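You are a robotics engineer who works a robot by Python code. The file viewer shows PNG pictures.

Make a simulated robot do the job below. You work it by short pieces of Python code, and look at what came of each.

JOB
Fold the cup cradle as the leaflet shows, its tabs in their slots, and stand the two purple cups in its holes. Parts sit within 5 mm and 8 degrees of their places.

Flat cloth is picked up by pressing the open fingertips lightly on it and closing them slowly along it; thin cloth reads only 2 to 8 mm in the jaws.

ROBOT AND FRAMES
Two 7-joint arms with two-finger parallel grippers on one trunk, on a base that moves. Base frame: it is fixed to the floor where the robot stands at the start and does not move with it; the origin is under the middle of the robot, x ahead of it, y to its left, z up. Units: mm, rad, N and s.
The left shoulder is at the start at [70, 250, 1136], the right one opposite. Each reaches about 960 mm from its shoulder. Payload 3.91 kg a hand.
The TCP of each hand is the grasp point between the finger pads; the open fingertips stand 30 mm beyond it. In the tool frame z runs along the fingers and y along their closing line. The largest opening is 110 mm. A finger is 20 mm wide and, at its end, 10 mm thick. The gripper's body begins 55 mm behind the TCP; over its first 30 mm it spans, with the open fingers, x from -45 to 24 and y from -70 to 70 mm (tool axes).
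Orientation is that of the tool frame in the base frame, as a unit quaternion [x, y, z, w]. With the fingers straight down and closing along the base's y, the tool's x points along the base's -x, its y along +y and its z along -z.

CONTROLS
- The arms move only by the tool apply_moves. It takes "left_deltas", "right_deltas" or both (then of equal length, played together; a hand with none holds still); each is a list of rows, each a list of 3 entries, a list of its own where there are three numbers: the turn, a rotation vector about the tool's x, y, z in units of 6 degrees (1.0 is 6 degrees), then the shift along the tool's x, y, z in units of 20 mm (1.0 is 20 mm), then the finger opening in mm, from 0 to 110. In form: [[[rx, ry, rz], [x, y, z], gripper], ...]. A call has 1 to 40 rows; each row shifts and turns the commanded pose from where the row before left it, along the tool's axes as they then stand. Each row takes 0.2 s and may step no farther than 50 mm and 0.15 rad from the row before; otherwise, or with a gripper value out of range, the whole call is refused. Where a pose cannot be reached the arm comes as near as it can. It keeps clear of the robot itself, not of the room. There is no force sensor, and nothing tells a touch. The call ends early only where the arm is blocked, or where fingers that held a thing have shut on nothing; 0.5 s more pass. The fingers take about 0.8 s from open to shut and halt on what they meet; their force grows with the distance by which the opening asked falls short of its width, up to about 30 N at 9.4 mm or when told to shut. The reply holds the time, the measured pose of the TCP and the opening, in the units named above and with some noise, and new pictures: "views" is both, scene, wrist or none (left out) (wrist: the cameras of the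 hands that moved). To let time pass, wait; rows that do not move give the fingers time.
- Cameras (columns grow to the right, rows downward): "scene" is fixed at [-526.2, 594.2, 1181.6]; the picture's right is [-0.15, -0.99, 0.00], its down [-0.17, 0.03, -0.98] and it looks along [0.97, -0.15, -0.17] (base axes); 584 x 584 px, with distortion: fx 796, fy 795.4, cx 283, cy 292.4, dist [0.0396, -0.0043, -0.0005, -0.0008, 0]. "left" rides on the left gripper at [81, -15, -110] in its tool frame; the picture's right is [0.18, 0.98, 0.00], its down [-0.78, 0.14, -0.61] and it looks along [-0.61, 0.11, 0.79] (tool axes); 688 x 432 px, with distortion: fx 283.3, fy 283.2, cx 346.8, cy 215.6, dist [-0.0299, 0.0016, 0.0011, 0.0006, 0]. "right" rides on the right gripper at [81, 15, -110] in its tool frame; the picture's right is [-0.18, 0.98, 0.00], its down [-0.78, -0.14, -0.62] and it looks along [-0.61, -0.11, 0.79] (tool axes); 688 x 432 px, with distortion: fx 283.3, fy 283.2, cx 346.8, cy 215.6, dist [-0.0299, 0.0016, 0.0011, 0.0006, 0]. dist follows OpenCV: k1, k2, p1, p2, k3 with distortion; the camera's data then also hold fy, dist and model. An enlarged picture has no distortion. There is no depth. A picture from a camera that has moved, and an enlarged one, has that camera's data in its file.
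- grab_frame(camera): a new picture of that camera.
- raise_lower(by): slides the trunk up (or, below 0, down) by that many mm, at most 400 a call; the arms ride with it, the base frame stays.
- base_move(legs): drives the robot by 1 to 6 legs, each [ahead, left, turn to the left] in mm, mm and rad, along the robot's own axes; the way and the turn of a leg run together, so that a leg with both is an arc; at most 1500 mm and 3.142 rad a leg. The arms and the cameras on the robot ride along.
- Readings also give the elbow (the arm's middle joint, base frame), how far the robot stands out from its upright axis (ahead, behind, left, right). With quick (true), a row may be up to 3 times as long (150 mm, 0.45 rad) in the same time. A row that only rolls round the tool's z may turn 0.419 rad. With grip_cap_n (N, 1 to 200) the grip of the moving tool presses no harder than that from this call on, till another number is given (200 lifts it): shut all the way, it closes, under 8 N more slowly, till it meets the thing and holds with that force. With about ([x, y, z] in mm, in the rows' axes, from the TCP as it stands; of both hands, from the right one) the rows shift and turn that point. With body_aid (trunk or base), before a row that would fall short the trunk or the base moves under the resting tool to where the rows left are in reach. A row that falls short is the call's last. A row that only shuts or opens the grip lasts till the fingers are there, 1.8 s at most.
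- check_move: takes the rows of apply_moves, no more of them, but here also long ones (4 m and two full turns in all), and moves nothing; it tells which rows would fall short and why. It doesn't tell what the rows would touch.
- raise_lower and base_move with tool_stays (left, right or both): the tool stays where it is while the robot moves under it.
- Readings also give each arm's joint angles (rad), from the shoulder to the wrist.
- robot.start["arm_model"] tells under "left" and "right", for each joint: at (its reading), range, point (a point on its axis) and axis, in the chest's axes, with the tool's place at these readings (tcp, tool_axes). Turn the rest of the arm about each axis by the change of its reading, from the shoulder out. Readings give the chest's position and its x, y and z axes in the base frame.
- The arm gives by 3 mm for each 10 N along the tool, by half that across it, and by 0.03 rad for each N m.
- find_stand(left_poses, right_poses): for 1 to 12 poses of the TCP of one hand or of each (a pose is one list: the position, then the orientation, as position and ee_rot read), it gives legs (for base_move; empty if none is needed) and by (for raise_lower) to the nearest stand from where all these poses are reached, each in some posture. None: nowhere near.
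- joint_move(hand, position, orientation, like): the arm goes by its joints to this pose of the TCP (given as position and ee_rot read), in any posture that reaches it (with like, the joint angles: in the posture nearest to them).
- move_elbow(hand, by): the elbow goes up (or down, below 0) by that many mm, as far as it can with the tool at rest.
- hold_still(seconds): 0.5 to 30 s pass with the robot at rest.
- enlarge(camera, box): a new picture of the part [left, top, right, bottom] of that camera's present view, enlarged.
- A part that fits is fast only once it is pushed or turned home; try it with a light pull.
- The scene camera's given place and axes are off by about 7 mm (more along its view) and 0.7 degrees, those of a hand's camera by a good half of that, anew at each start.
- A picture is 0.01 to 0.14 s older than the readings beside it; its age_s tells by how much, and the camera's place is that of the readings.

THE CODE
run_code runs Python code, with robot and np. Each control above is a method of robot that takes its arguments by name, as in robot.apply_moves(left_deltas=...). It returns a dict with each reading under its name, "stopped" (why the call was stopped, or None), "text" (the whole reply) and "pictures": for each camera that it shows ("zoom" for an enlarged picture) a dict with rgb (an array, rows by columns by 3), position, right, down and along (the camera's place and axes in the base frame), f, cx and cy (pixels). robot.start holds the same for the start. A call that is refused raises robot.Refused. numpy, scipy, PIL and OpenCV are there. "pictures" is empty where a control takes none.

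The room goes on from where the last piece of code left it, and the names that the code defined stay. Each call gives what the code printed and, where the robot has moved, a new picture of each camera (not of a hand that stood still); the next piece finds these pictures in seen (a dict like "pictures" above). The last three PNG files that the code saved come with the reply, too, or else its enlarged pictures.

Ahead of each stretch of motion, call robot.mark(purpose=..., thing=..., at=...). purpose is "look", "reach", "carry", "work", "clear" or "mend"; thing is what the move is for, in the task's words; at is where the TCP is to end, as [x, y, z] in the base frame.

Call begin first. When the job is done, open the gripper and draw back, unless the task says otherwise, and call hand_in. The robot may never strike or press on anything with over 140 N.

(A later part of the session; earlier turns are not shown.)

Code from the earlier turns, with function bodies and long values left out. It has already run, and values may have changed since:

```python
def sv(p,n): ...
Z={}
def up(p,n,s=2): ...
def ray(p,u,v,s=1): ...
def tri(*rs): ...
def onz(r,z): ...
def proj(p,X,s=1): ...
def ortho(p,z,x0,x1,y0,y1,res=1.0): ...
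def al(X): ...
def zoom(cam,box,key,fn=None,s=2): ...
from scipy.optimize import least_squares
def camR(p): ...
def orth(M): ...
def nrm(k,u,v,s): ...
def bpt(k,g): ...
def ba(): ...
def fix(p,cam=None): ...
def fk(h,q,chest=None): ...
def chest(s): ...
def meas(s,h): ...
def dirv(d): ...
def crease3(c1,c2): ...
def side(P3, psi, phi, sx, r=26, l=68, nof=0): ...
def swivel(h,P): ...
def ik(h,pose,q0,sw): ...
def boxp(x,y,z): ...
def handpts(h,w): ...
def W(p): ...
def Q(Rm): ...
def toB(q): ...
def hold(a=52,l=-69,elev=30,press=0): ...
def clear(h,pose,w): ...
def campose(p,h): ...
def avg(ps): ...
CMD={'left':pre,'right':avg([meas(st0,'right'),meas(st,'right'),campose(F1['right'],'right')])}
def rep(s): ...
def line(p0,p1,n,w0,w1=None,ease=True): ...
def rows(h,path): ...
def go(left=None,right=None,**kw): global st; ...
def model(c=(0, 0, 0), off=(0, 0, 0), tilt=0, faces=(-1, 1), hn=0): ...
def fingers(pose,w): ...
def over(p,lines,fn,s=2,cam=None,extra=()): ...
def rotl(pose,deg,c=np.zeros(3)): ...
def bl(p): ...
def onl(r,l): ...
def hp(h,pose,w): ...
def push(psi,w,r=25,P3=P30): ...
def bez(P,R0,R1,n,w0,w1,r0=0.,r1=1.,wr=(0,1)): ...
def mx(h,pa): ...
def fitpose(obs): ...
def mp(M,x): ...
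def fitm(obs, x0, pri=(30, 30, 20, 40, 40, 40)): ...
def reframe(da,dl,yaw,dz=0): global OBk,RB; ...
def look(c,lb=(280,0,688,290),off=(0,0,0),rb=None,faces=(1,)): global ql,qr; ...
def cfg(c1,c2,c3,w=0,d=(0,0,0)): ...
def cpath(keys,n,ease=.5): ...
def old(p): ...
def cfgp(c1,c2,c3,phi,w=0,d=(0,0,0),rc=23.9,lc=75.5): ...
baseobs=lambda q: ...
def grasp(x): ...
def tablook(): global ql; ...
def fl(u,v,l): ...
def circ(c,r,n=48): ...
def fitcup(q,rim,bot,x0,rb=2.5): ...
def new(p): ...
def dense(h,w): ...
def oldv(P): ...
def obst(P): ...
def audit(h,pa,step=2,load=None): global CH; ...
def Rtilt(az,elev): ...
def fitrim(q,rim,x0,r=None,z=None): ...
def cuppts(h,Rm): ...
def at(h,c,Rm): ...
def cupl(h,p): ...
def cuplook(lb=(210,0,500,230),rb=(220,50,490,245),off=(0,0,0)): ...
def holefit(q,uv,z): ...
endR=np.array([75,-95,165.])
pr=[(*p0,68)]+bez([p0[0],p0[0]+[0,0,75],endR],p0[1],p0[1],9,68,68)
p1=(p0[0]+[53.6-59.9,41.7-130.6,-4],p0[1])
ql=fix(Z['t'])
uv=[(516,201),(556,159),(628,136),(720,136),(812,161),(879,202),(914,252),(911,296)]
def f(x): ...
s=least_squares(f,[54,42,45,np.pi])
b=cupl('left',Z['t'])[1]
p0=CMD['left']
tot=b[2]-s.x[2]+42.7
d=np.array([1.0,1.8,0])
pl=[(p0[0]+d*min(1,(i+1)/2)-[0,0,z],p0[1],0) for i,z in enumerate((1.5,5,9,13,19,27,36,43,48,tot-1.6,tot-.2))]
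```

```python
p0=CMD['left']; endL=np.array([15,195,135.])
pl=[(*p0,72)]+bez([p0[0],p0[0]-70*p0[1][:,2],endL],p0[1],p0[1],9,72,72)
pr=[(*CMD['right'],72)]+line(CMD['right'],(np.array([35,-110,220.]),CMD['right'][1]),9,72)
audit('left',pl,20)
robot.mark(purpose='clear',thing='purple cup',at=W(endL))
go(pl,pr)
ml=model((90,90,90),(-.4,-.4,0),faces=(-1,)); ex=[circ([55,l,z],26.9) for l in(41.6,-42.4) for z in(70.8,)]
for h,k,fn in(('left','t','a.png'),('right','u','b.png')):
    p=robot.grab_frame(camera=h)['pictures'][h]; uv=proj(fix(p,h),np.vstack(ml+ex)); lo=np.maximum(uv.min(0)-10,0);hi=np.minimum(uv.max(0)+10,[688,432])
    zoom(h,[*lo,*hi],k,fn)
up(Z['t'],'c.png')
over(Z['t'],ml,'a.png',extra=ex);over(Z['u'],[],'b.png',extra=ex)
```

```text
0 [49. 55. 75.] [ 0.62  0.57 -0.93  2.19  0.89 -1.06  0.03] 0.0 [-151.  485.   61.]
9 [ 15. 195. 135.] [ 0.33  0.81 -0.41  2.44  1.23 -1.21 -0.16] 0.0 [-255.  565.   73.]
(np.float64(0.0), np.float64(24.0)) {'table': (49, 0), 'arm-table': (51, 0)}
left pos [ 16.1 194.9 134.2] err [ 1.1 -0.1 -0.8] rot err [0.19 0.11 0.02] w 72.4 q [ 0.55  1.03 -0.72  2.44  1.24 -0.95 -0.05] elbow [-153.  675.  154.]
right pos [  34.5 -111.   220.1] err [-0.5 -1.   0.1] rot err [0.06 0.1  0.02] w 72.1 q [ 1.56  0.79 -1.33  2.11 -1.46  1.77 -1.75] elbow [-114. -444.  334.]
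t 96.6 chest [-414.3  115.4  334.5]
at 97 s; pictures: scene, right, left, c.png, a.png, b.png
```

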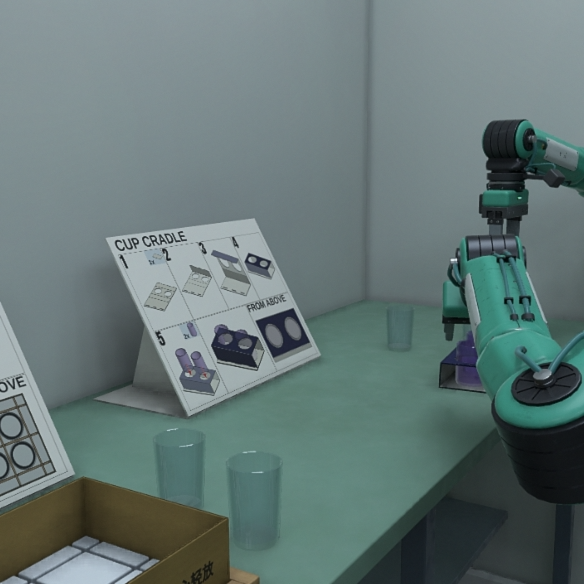

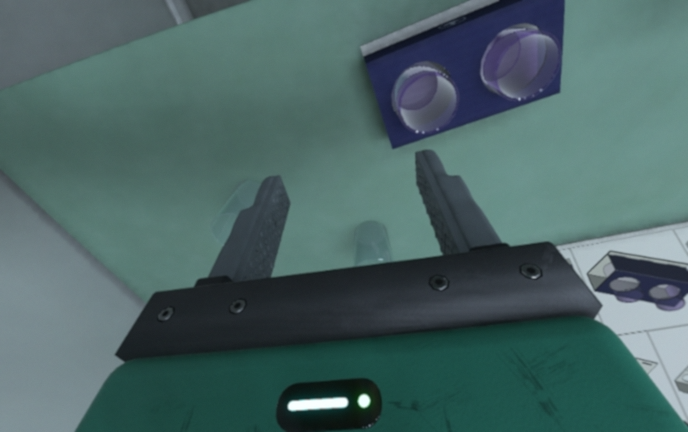

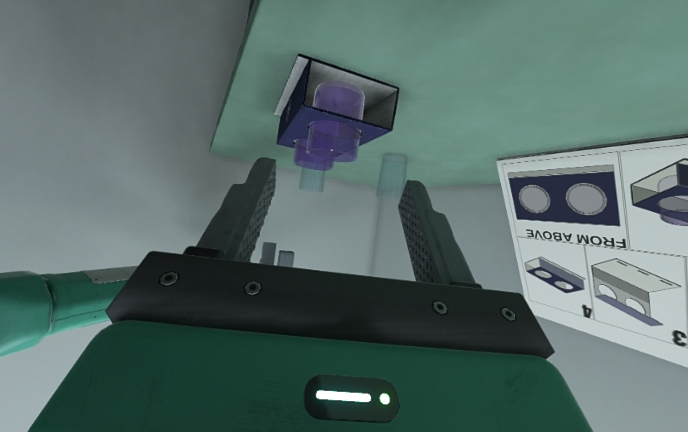

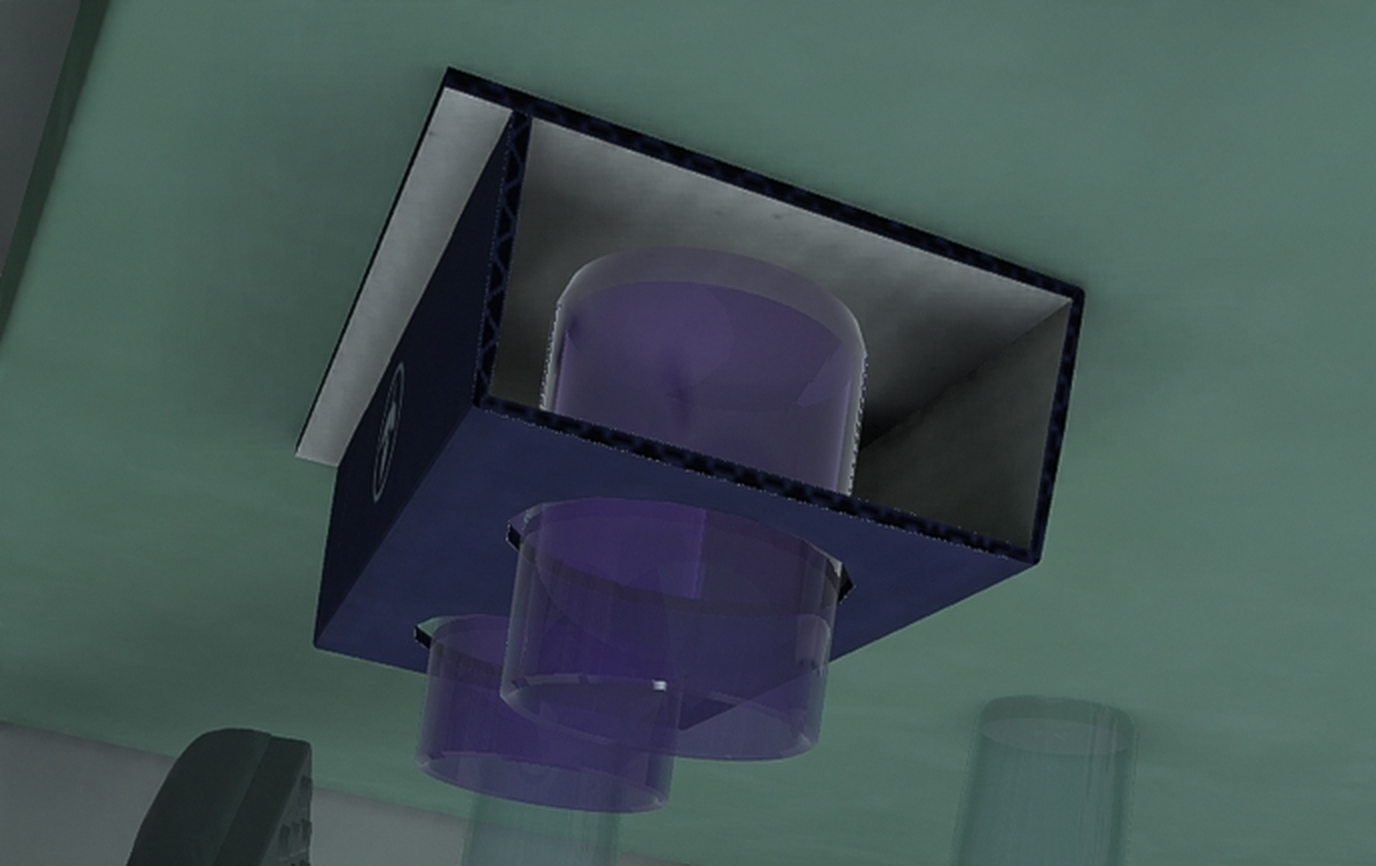

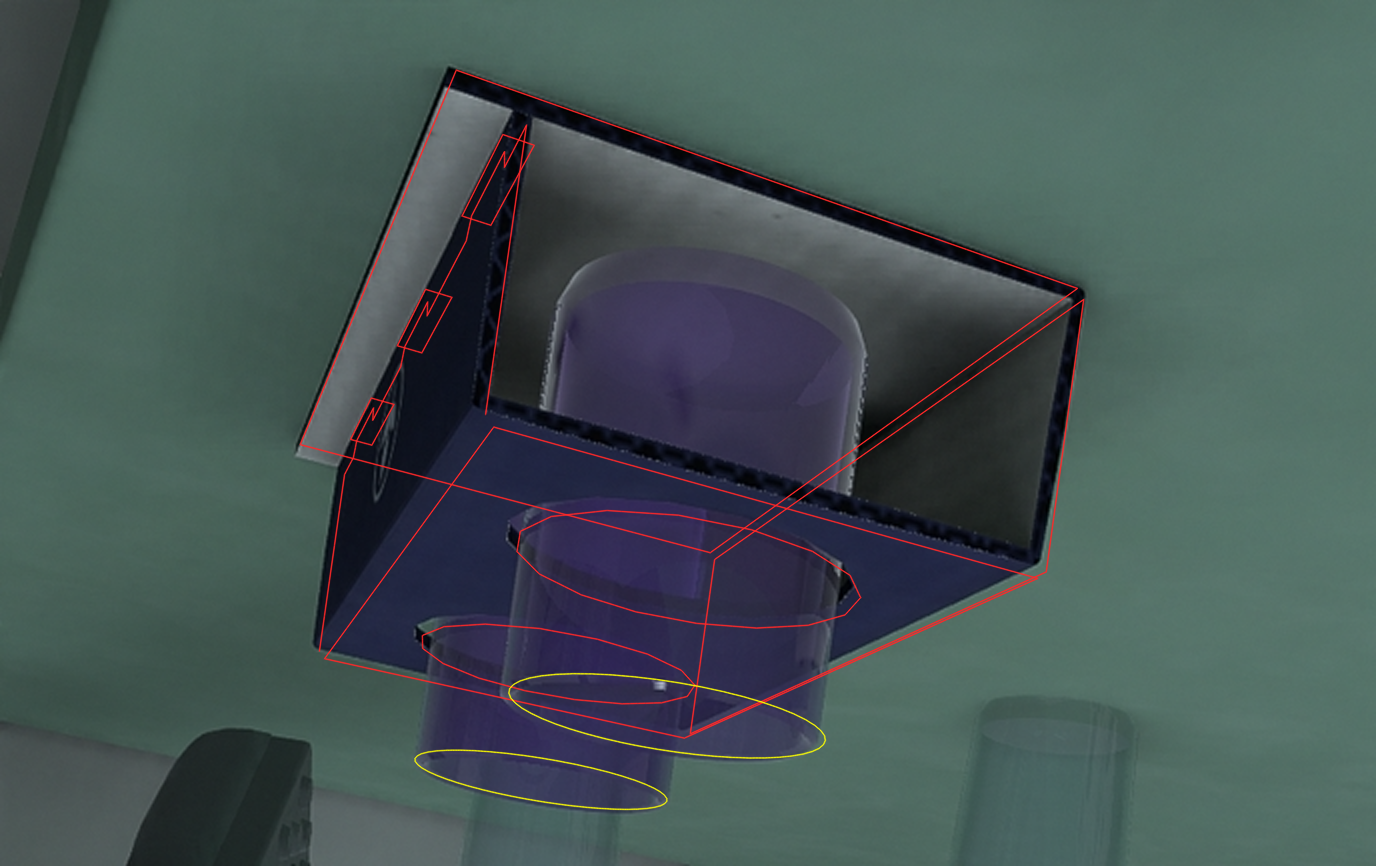

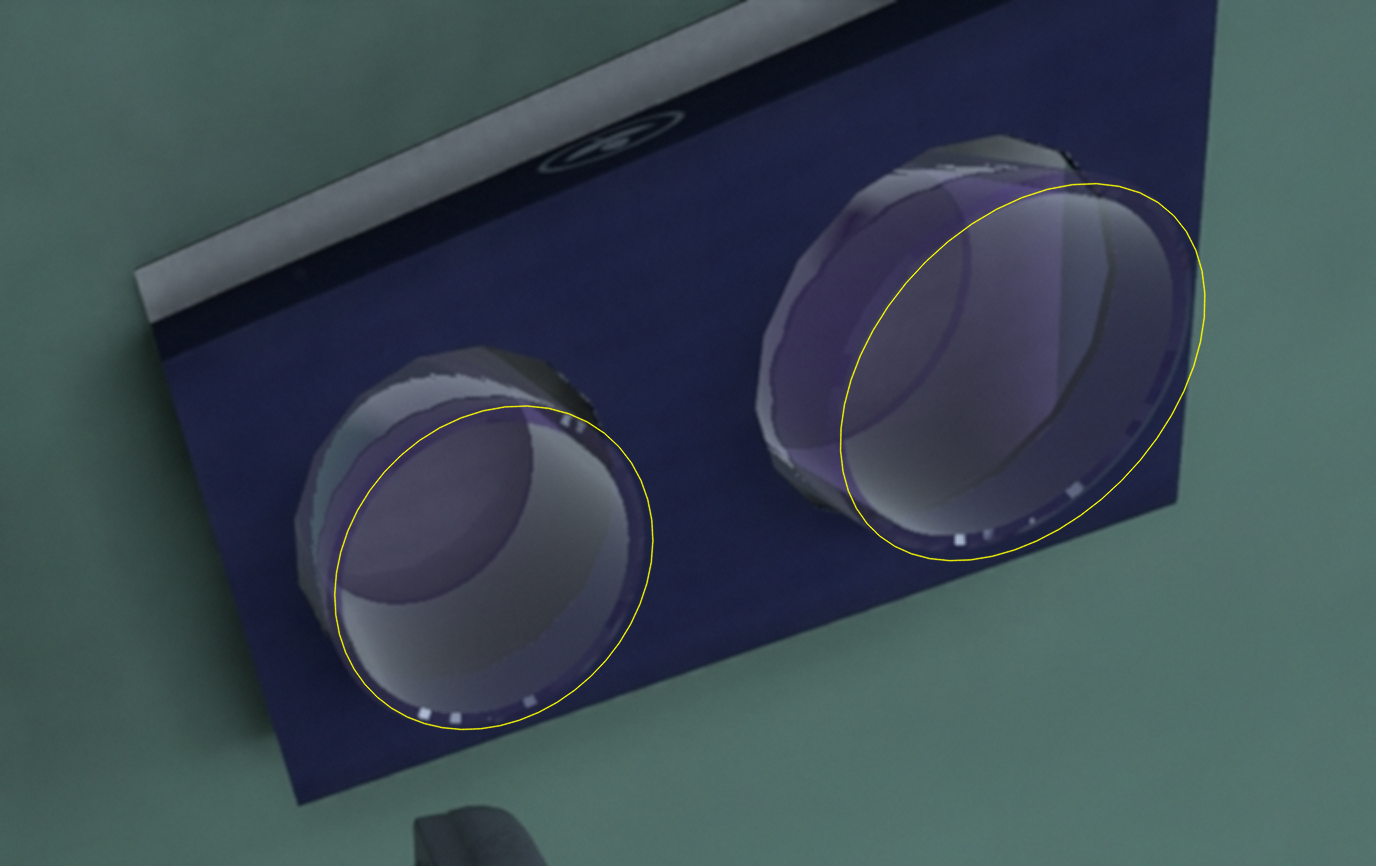

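Request:
hand_in()

```text
Handed in.
```

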